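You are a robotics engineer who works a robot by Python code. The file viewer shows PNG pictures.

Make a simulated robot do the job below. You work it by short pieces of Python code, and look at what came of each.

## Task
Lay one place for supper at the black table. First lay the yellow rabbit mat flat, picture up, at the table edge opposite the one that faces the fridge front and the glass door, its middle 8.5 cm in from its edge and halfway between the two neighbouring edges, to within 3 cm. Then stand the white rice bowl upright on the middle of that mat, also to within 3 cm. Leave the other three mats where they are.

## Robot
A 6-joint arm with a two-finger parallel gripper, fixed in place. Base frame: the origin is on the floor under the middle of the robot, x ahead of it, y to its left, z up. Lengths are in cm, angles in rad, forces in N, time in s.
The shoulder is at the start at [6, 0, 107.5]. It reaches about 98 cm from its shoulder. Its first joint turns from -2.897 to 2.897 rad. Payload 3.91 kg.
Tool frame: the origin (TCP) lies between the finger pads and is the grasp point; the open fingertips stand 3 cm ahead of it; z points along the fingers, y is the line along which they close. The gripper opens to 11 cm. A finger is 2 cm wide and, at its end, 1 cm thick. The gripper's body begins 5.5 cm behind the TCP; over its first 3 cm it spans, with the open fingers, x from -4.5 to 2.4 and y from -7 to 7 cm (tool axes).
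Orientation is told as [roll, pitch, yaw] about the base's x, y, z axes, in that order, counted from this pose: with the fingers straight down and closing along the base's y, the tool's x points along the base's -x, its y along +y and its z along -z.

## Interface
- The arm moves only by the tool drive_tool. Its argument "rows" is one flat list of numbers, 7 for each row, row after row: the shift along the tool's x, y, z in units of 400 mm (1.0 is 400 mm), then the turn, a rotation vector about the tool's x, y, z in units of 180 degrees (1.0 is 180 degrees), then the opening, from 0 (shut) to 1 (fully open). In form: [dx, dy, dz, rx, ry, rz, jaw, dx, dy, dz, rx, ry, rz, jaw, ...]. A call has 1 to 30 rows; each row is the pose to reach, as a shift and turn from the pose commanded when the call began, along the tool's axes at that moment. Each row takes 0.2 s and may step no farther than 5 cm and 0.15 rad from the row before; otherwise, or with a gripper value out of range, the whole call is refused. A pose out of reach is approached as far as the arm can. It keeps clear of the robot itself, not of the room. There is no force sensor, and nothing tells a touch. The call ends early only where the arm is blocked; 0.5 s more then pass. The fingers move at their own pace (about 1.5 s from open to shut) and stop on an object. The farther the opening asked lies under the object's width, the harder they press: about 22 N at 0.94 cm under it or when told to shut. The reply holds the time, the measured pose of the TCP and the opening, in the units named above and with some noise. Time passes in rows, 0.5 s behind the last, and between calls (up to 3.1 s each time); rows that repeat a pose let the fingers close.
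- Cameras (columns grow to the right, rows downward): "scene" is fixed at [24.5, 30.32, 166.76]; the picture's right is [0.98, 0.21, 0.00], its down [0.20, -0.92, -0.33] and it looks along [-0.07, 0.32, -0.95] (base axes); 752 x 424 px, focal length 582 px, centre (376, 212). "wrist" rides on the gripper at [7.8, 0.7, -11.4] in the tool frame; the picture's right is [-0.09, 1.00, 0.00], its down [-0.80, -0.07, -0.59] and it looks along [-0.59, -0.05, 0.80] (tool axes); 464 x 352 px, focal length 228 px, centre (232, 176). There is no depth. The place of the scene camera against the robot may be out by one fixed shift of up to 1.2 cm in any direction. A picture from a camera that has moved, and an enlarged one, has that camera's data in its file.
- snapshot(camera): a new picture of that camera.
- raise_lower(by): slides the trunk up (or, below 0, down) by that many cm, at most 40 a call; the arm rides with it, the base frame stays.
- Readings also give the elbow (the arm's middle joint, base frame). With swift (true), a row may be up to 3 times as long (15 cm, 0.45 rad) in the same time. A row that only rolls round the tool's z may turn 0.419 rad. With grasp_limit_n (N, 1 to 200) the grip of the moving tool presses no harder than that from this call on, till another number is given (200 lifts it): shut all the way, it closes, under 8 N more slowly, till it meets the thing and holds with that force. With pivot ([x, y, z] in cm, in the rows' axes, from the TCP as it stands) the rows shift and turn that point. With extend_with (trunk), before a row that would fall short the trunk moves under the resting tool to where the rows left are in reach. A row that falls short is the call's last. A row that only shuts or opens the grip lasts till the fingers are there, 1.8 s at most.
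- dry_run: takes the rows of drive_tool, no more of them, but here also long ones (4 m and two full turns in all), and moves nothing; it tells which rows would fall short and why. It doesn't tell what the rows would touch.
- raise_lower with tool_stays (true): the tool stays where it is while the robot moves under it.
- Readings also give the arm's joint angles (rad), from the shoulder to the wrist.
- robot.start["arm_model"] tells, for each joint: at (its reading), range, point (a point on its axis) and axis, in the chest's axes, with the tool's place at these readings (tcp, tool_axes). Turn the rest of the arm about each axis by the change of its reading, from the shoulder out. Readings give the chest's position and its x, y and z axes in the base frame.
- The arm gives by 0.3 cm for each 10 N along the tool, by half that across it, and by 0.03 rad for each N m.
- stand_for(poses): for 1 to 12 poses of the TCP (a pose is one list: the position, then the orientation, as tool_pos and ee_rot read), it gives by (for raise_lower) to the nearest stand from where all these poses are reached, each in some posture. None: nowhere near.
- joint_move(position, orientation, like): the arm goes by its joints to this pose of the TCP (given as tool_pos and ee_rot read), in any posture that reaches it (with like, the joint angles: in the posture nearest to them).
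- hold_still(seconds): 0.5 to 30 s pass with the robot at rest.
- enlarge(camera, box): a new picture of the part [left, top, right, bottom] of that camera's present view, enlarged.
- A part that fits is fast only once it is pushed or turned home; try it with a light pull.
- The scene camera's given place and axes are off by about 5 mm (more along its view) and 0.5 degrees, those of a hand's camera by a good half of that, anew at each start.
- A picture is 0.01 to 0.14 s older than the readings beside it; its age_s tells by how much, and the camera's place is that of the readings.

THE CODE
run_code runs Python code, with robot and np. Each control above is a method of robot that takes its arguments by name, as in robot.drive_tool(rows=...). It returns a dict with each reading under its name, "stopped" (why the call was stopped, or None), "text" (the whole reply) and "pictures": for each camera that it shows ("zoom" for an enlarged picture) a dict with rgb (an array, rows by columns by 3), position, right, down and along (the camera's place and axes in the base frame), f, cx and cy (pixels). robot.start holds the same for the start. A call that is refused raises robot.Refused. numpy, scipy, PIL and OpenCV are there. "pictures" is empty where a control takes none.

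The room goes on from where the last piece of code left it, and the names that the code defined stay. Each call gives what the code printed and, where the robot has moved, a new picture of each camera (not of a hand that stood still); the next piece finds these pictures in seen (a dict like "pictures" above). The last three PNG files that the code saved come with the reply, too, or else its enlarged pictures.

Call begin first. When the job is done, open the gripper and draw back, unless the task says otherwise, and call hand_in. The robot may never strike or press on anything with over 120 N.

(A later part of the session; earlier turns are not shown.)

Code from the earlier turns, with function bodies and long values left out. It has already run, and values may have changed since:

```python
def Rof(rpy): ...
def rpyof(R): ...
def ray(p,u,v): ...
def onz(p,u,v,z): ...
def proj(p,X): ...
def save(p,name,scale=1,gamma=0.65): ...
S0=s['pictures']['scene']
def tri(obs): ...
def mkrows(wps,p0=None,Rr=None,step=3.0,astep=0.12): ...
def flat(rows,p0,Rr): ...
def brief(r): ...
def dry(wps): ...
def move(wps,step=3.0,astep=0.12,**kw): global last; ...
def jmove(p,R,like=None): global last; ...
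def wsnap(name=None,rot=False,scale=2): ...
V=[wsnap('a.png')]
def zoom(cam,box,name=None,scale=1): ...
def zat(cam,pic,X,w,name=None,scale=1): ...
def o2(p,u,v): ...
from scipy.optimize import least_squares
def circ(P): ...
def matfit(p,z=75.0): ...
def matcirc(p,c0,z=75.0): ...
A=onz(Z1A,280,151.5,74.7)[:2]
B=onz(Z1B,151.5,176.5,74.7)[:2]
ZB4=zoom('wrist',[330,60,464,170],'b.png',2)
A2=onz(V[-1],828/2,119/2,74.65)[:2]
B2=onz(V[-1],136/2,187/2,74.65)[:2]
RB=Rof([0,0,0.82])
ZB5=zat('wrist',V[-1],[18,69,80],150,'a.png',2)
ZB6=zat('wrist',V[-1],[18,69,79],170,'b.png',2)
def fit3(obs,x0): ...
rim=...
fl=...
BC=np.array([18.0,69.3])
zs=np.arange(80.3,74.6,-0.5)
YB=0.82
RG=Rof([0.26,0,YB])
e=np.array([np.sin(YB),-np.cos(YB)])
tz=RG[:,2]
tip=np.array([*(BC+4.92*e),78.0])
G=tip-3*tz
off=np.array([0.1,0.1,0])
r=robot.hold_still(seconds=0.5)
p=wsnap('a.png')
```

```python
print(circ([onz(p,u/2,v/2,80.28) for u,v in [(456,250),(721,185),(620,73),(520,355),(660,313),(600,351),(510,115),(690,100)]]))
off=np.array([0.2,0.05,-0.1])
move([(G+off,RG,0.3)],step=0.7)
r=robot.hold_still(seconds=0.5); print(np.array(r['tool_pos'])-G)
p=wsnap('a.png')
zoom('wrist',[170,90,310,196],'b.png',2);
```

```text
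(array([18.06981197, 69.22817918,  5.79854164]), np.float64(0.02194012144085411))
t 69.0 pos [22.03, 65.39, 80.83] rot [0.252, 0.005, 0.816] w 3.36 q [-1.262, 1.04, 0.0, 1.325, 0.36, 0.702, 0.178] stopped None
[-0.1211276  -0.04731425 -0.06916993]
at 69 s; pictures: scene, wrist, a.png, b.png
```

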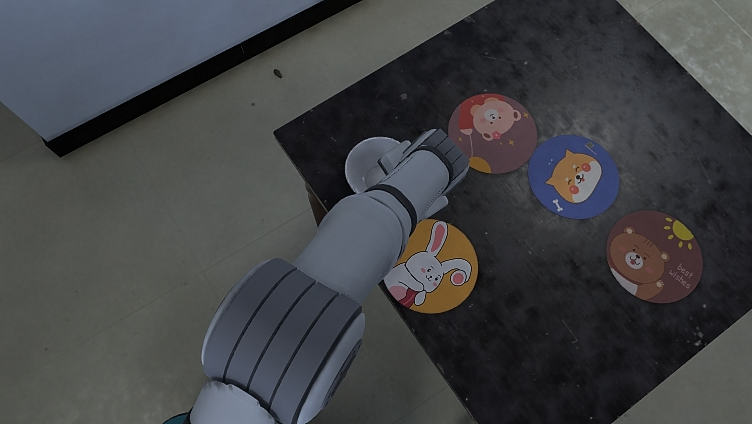

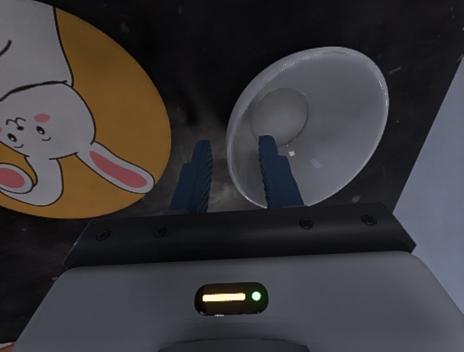

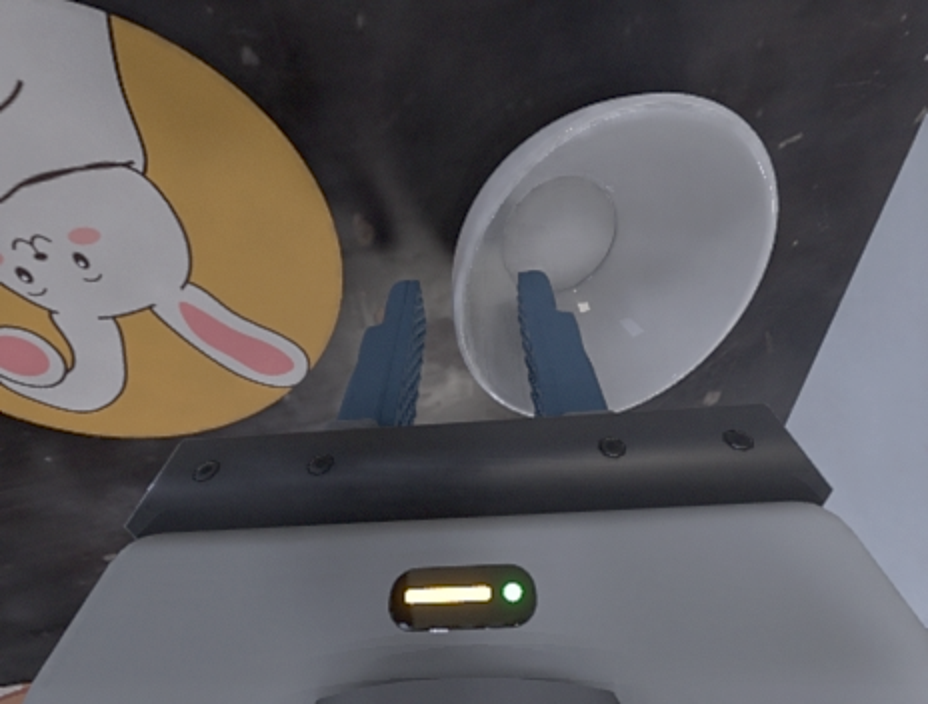

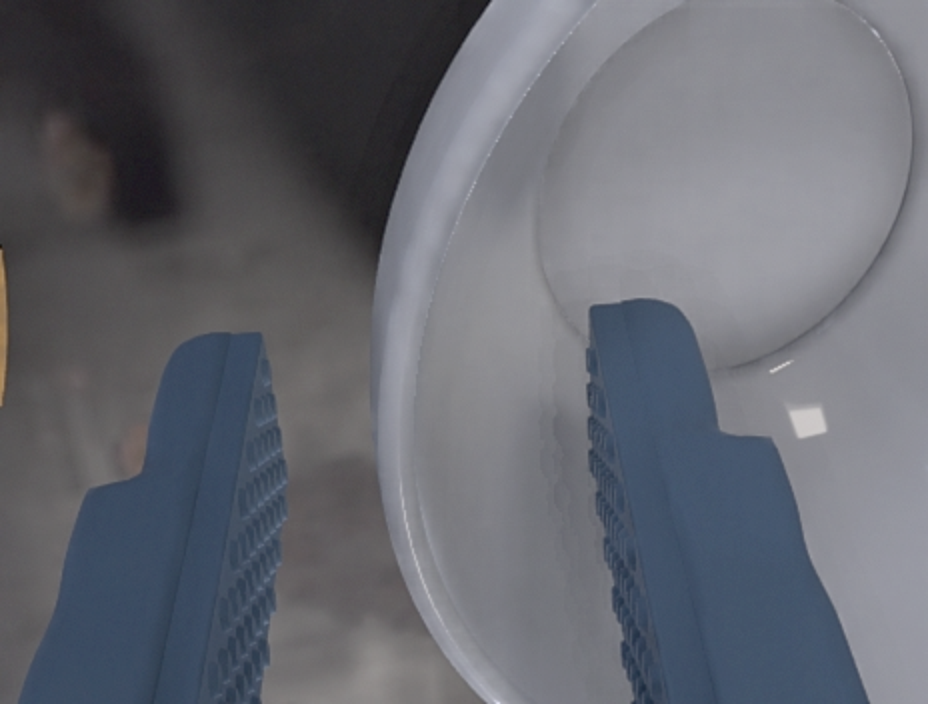

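```python
Gc=G+off+np.array([*(0.2*e),0])
move([(Gc,RG,0.3)])
move([(Gc,RG,g) for g in (0.22,0.16,0.12,0.09,0.06,0.03,0,0)],grasp_limit_n=22)
r=robot.hold_still(seconds=0.7); brief(r); Gm=np.array(r['tool_pos'])
PG=wsnap('a.png')
move([(Gc+[0,0,2.0],RG,0)],step=0.4)
brief(robot.hold_still(seconds=1))
PL=wsnap('b.png')
```

```text
t 70.0 pos [22.24, 65.28, 80.92] rot [0.252, 0.003, 0.814] w 3.36 q [-1.258, 1.04, 0.0, 1.328, 0.36, 0.7, 0.175] stopped None
t 72.8 pos [22.29, 65.27, 80.91] rot [0.253, 0.003, 0.814] w 0.9 q [-1.257, 1.04, 0.0, 1.328, 0.361, 0.698, 0.173] stopped None
t 73.5 pos [22.29, 65.27, 80.91] rot [0.253, 0.003, 0.814] w 0.9 q [-1.257, 1.04, 0.0, 1.328, 0.363, 0.698, 0.173] stopped None
t 75.0 pos [22.28, 65.21, 82.88] rot [0.256, 0.006, 0.816] w 0.9 q [-1.255, 1.002, 0.0, 1.342, 0.36, 0.723, 0.178] stopped None
t 76.0 pos [22.27, 65.29, 82.94] rot [0.257, 0.007, 0.815] w 0.9 q [-1.255, 1.004, 0.0, 1.34, 0.36, 0.724, 0.178] stopped None
at 76 s; pictures: scene, wrist, a.png, b.png
```

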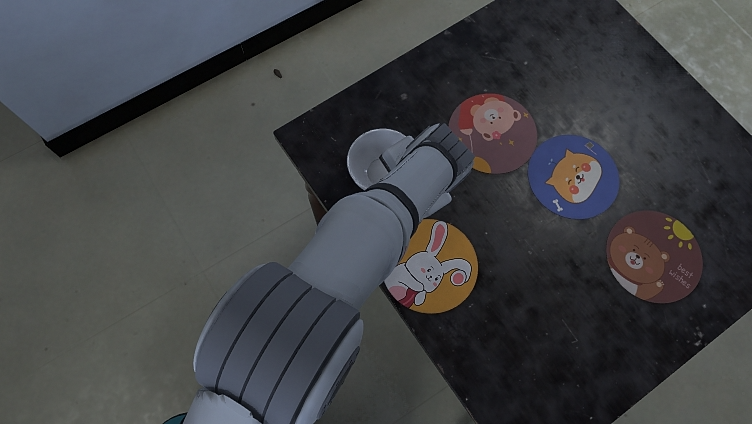

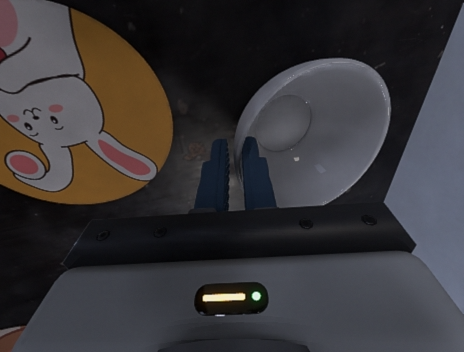

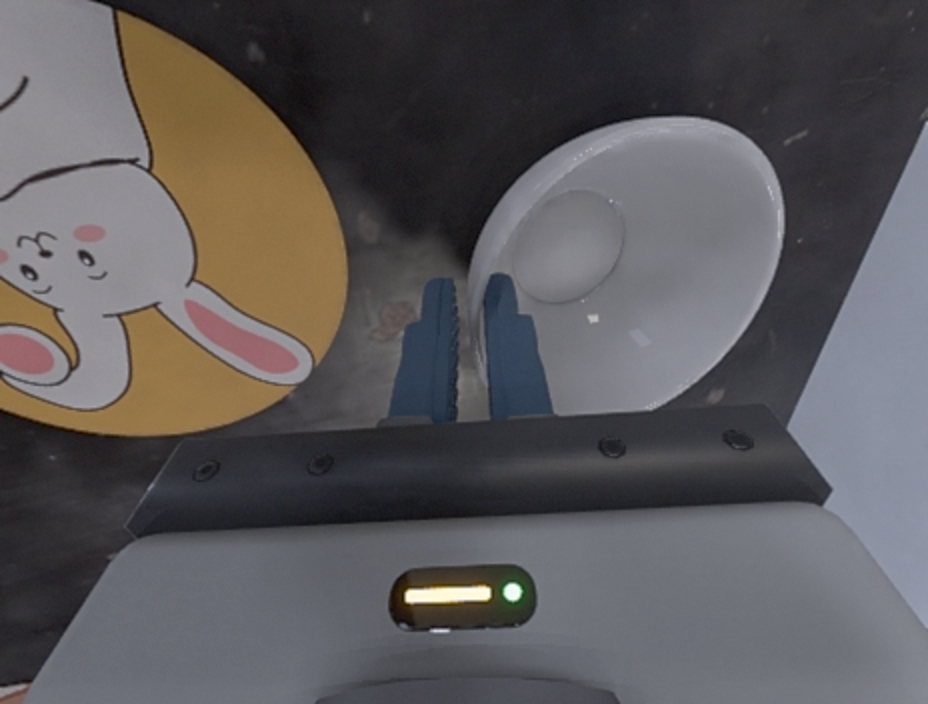

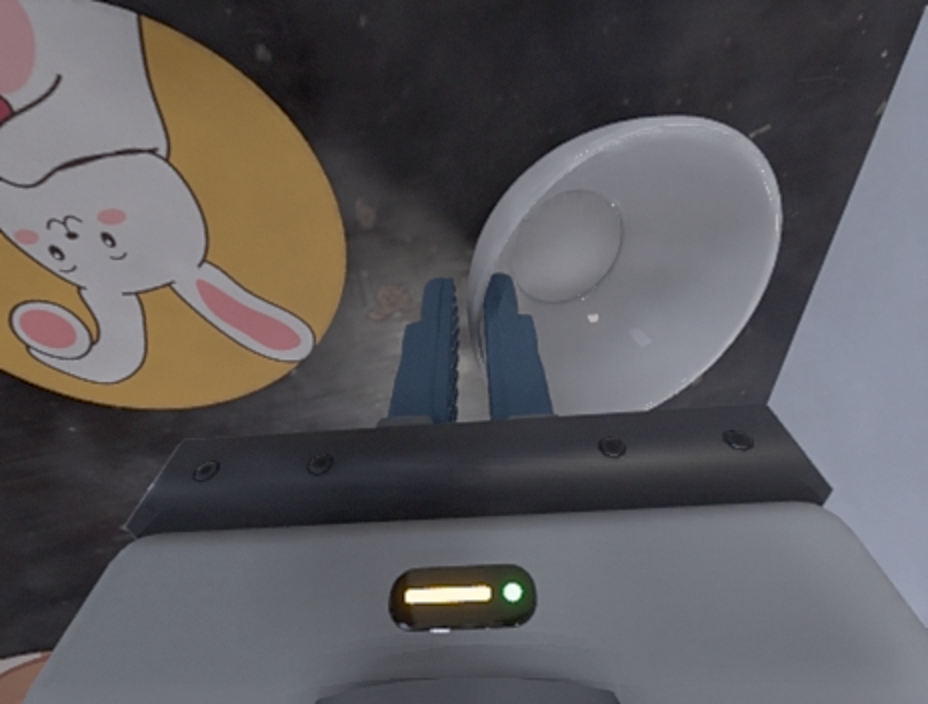

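```python
ZH=zoom('wrist',[220,45,420,197+10],'a.png',2)
rimpts=[(780,205),(690,116),(740,130),(765,160),(760,290),(720,350),(655,408),(620,124),(476,330),(530,172)]
print(circ([onz(PL,u/2,v/2,82.3) for u,v in rimpts]))
print(circ([onz(PL,u/2,v/2,77.2) for u,v in [(622,235),(580,190),(555,302),(600,283),(610,203),(530,210)]]))
```

```text
(array([18.15989604, 69.64628161,  5.53887633]), np.float64(0.03237991428969833))
(array([18.36106051, 69.97322229,  2.54748221]), np.float64(0.03171919592368977))
at 76 s; pictures: a.png
```

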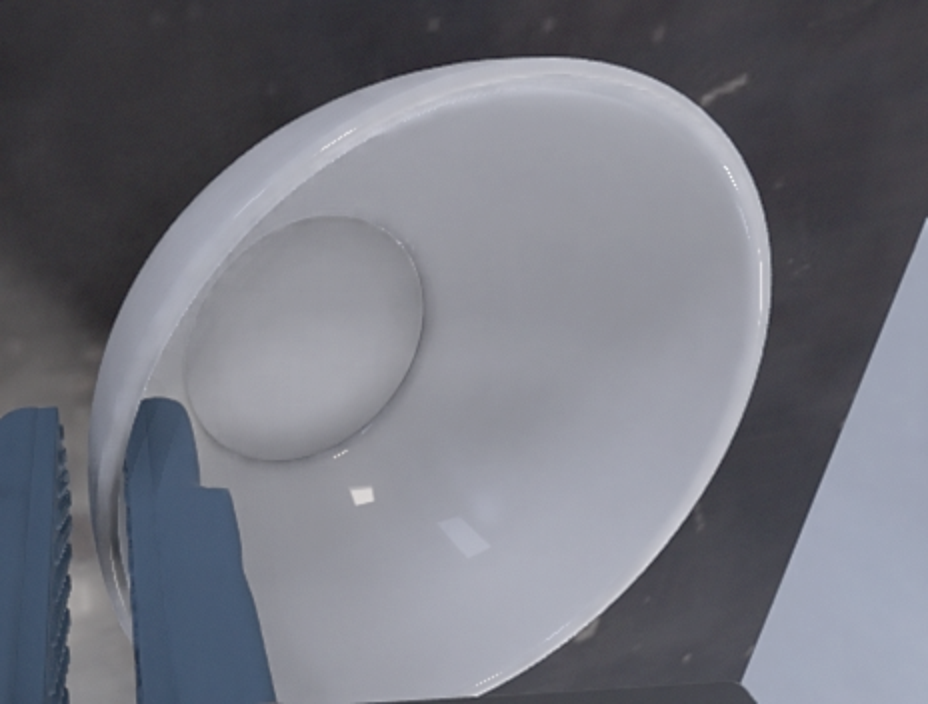

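```python
MC=np.array([29.15,56.4]); sh=MC-np.array([18.3,69.85])
Q=Gc+np.array([*sh,0])
move([(Gc+[0,0,4],RG,0)],step=0.7)
move([(Q+[0,0,4],RG,0)],step=1.0)
move([(Q+[0,0,1.2],RG,0)],step=0.5)
brief(robot.hold_still(seconds=0.5))
p=wsnap('a.png')
print(circ([onz(p,u/2,v/2,76.4) for u,v in [(622,235),(580,190),(555,302),(600,283),(610,203),(530,210)]]))
print(matcirc(p,MC,74.85))
```

```text
t 76.9 pos [22.32, 65.12, 84.73] rot [0.256, 0.006, 0.815] w 0.9 q [-1.255, 0.972, 0.0, 1.346, 0.349, 0.747, 0.192] stopped None
t 80.9 pos [33.02, 51.8, 84.78] rot [0.259, 0.006, 0.815] w 0.9 q [-1.002, 0.824, 0.0, 1.67, 0.431, 0.649, -0.159] stopped None
t 82.7 pos [33.12, 51.6, 81.98] rot [0.259, 0.008, 0.815] w 0.9 q [-1.0, 0.878, 0.0, 1.662, 0.456, 0.609, -0.192] stopped None
t 83.2 pos [33.12, 51.6, 81.99] rot [0.259, 0.008, 0.815] w 0.9 q [-1.0, 0.878, 0.0, 1.662, 0.456, 0.609, -0.192] stopped None
(array([29.18907337, 56.36942642,  2.61554797]), np.float64(0.030125534938455045))
(array([29.04550409, 56.3542121 ,  7.78080586]), np.float64(0.019601477240486886))
at 83 s; pictures: scene, wrist, a.png
```

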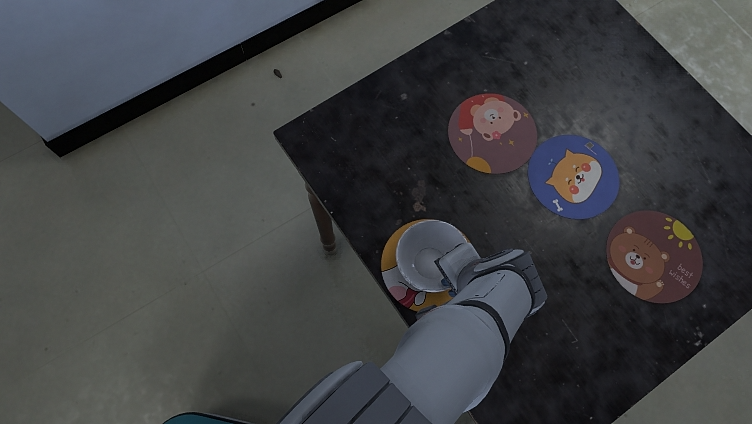

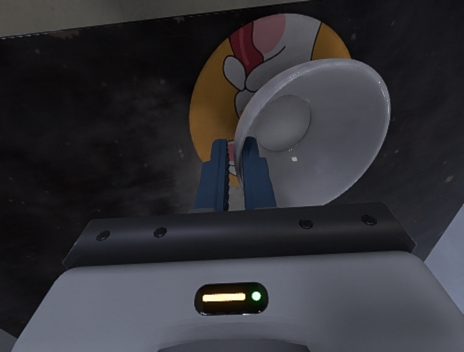

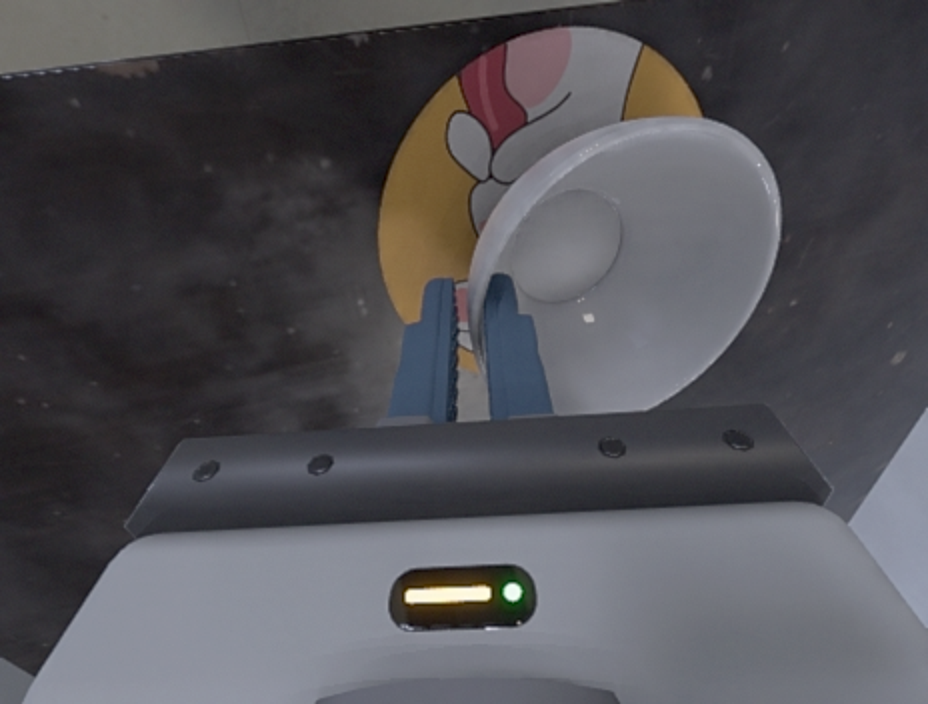

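```python
for dz in (0.8,0.55,0.35,0.2,0.05,-0.1):
    print(dz,round(Q[2]+dz,2),end=' '); r=move([(Q+[0,0,dz],RG,0)])
    if r['tool_pos'][2]-(Q[2]+dz)>0.2: break
p=wsnap('a.png')
```

```text
0.8 81.6 t 83.8 pos [33.11, 51.65, 81.39] rot [0.259, 0.008, 0.815] w 0.9 q [-1.0, 0.888, 0.0, 1.66, 0.461, 0.602, -0.197] stopped None
0.55 81.35 t 84.3 pos [33.17, 51.79, 81.2] rot [0.259, 0.008, 0.815] w 0.9 q [-1.0, 0.892, 0.0, 1.658, 0.463, 0.6, -0.199] stopped None
0.35 81.15 t 84.8 pos [33.18, 51.87, 81.26] rot [0.259, 0.008, 0.815] w 0.9 q [-1.0, 0.894, 0.0, 1.656, 0.463, 0.599, -0.201] stopped None
0.2 81.0 t 85.1 pos [33.08, 51.75, 81.07] rot [0.258, 0.005, 0.816] w 0.9 q [-1.0, 0.895, 0.0, 1.658, 0.466, 0.597, -0.202] stopped None
0.05 80.85 t 85.6 pos [33.13, 51.69, 80.96] rot [0.265, 0.007, 0.816] w 0.9 q [-0.998, 0.897, 0.0, 1.656, 0.476, 0.597, -0.215] stopped None
-0.1 80.7 t 86.1 pos [33.14, 51.67, 80.92] rot [0.265, 0.005, 0.818] w 0.9 q [-0.997, 0.899, 0.0, 1.658, 0.478, 0.595, -0.218] stopped None
at 86 s; pictures: scene, wrist, a.png
```

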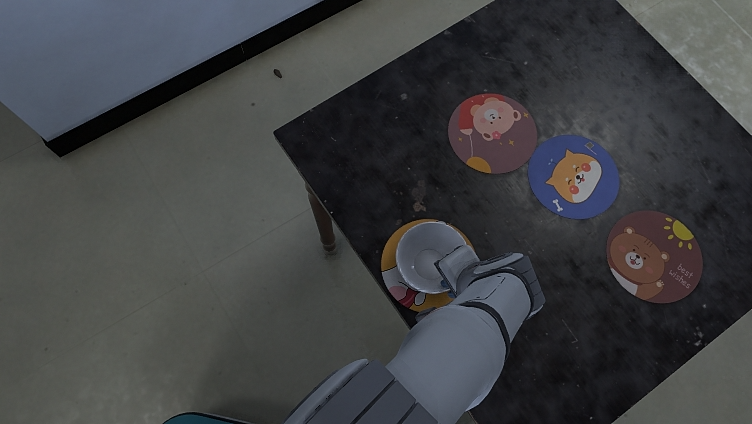

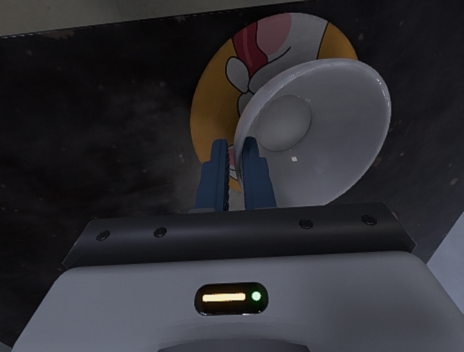

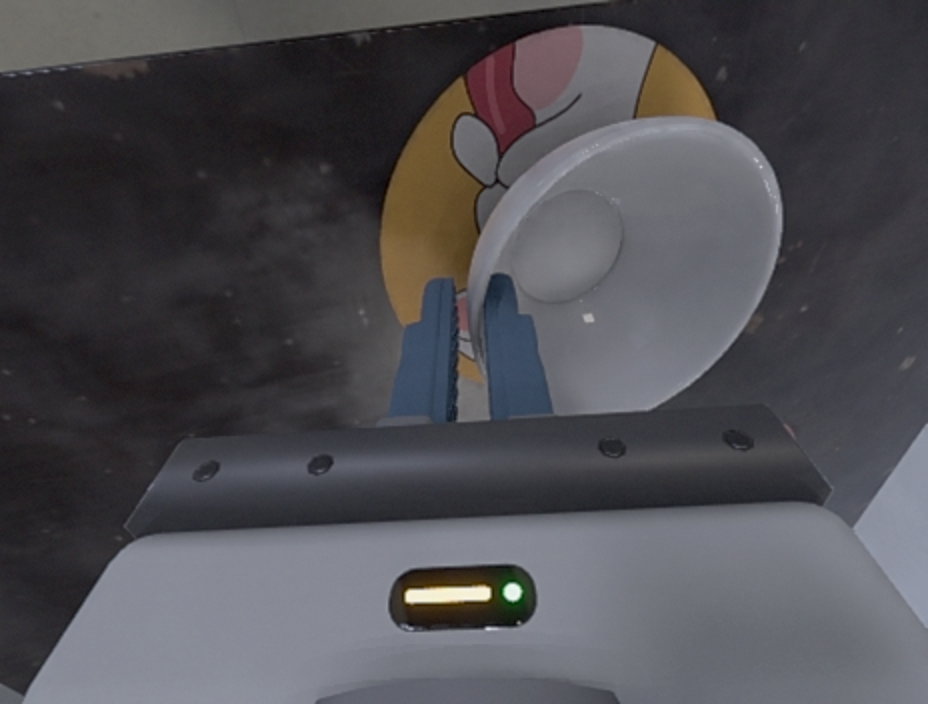

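```python
Qr=Q+[0,0,0.1]
move([(Qr,RG,0)])
move([(Qr,RG,g) for g in (0.06,0.1,0.14,0.18,0.23,0.28,0.28)])
brief(robot.hold_still(seconds=0.7))
p=wsnap('a.png')
move([(Qr-5*tz,RG,0.28)],step=0.8)
move([(Qr-12*tz,RG,0.28)],step=2)
move([([30,57,100],RB,1)],step=2.5)
robot.hold_still(seconds=1)
V.append(wsnap())
ZF=zat('wrist',V[-1],[*MC,77],170,'b.png',2)
```

```text
t 86.5 pos [33.14, 51.67, 80.93] rot [0.263, 0.007, 0.818] w 0.9 q [-0.997, 0.897, 0.0, 1.658, 0.476, 0.595, -0.216] stopped None
t 89.1 pos [33.17, 51.73, 80.91] rot [0.255, 0.011, 0.817] w 3.13 q [-1.0, 0.901, 0.0, 1.651, 0.459, 0.604, -0.197] stopped None
t 89.8 pos [33.17, 51.73, 80.91] rot [0.255, 0.011, 0.817] w 3.13 q [-1.0, 0.901, 0.0, 1.651, 0.459, 0.604, -0.197] stopped None
t 91.7 pos [34.11, 50.96, 85.73] rot [0.255, 0.011, 0.817] w 3.13 q [-0.979, 0.808, 0.0, 1.672, 0.417, 0.674, -0.166] stopped None
t 92.8 pos [35.25, 49.69, 92.85] rot [0.255, 0.011, 0.817] w 3.13 q [-0.949, 0.682, 0.0, 1.679, 0.365, 0.789, -0.126] stopped None
t 94.3 pos [29.74, 56.69, 100.13] rot [-0.003, 0.005, 0.815] w 10.99 q [-1.176, 0.675, 0.0, 1.435, 0.0, 1.035, 0.363] stopped None
at 95 s; pictures: scene, wrist, a.png, b.png
```

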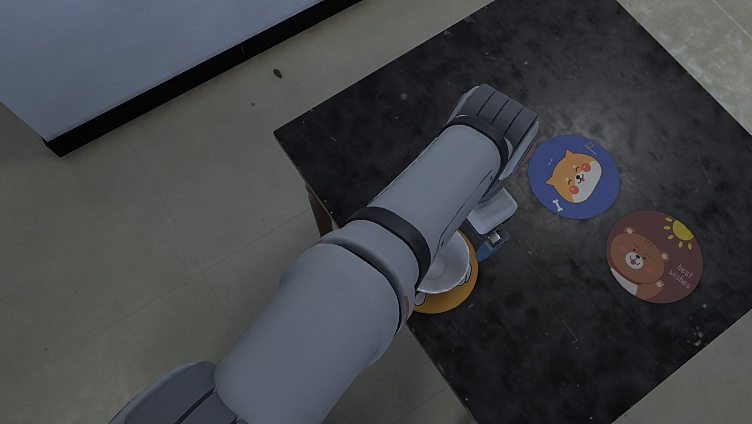

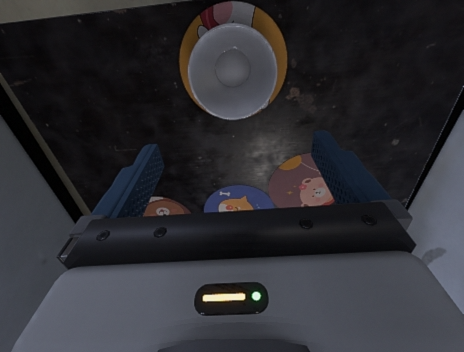

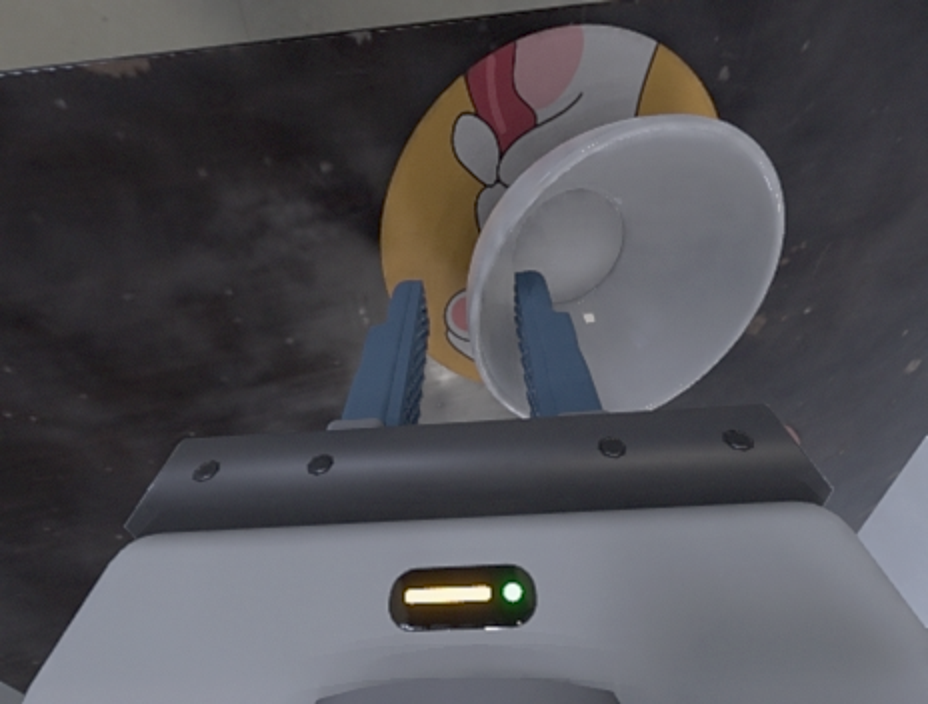

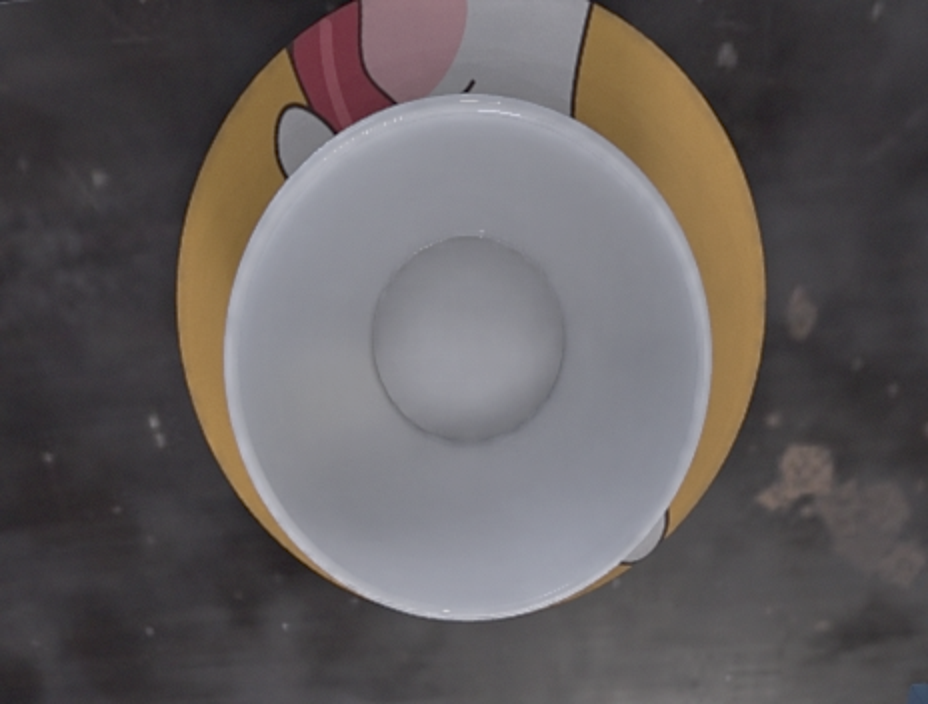

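```python
bc=circ([onz(ZF,u/2,v/2,80.48) for u,v in [(224,360),(712,360),(470,94),(470,621),(290,175),(665,515),(300,550),(575,118)]])[0]
mc=matcirc(ZF,MC,74.85)[0]
print('bowl',bc,'mat',mc,'bowl-mat',np.linalg.norm(bc[:2]-mc[:2]))
for a,b in ((A,B),(A2,B2)):
    u=(b-a)/np.linalg.norm(b-a); n=np.array([-u[1],u[0]]); d=mc[:2]-(a+b)/2; print('along',d@u,'in',d@n)
move([([15,52,104],Rof([0,0,0.5]),1),([-8,52,102],Rof([0,0,0.1]),1)])
robot.hold_still(seconds=2)
SF=robot.snapshot(camera='scene')['pictures']['scene']
save(np.vstack([S0['rgb'],SF['rgb']]),'a.png',1.5)
```

```text
bowl [29.10241912 56.39185376  5.75022393] mat [29.11859587 56.49306662  7.91090742] bowl-mat 0.10249746393317828
along -0.18210647393793705 in 8.524501044993794
along 0.17723155233228863 in 8.474761733069373
t 98.6 pos [-8.26, 52.03, 102.19] rot [-0.006, 0.001, 0.096] w 10.99 q [-1.838, 0.48, 0.0, 1.717, 0.0, 0.949, 1.742] stopped None
at 101 s; pictures: scene, wrist, a.png
```

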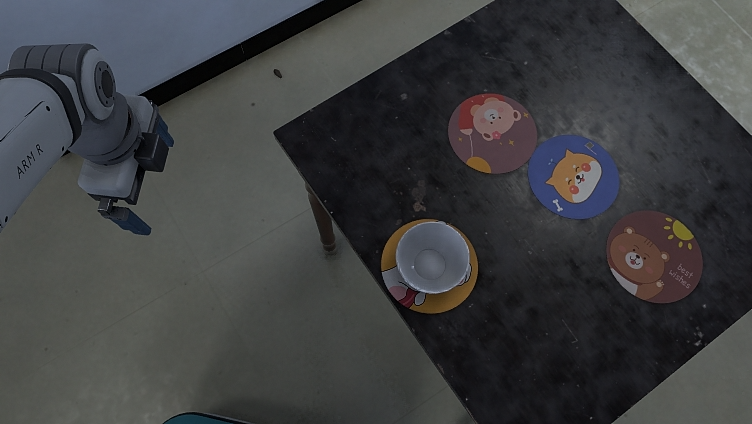

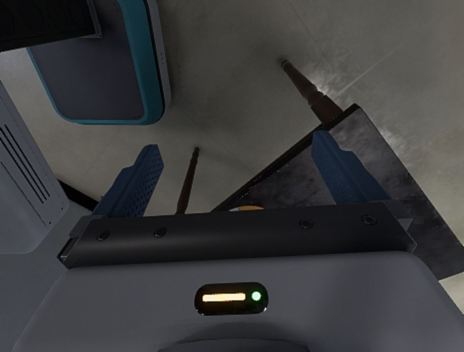

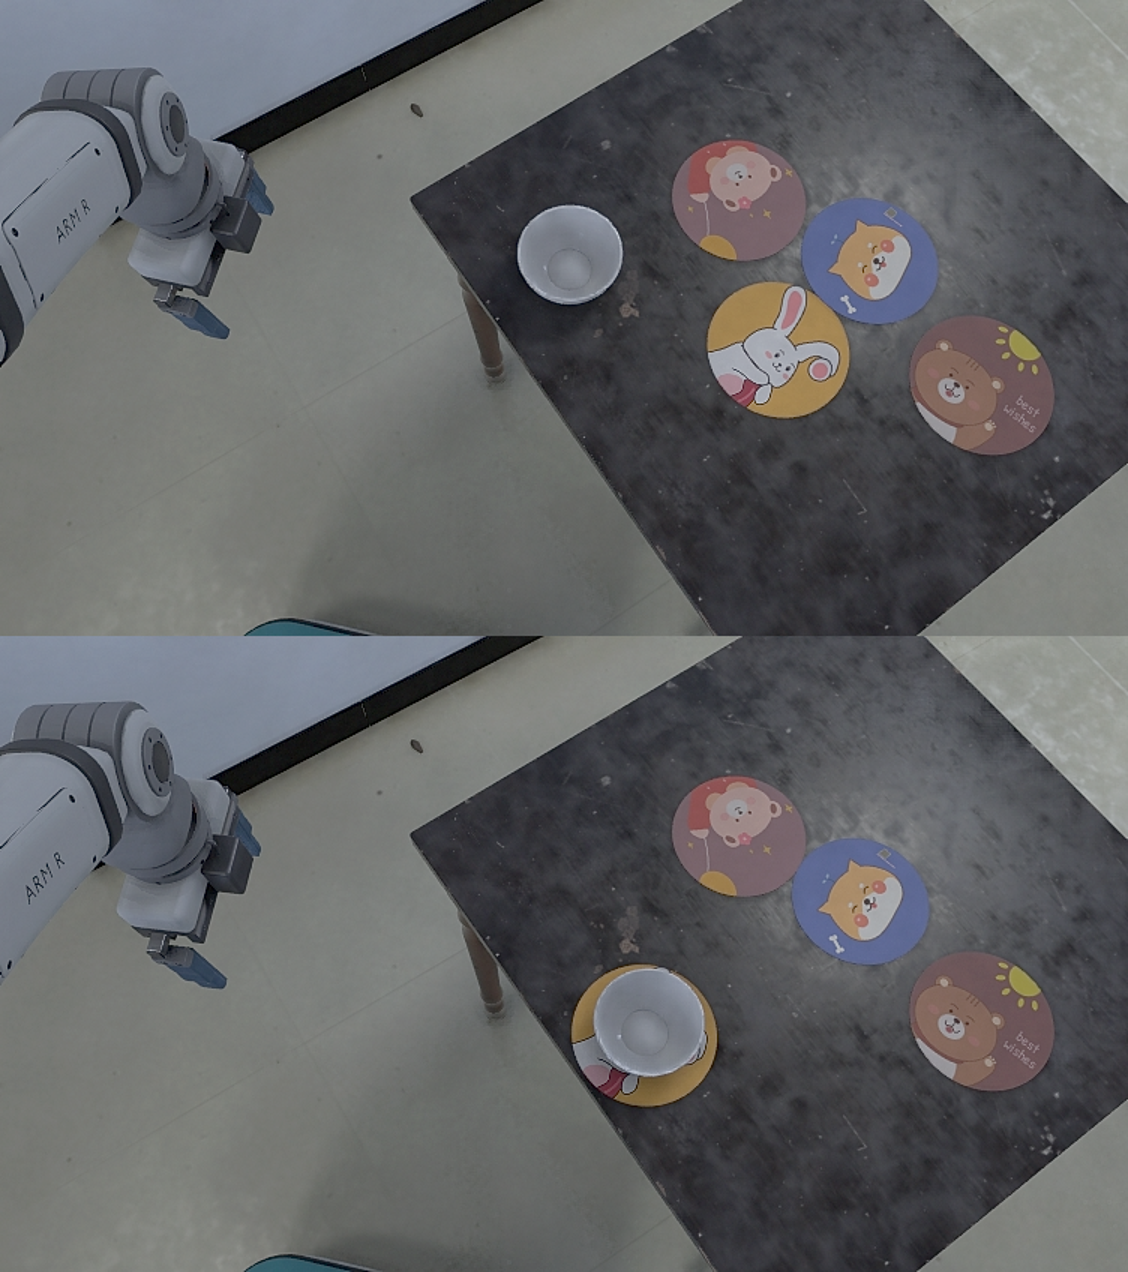

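Request:
hand_in()

```text
Handed in.
```

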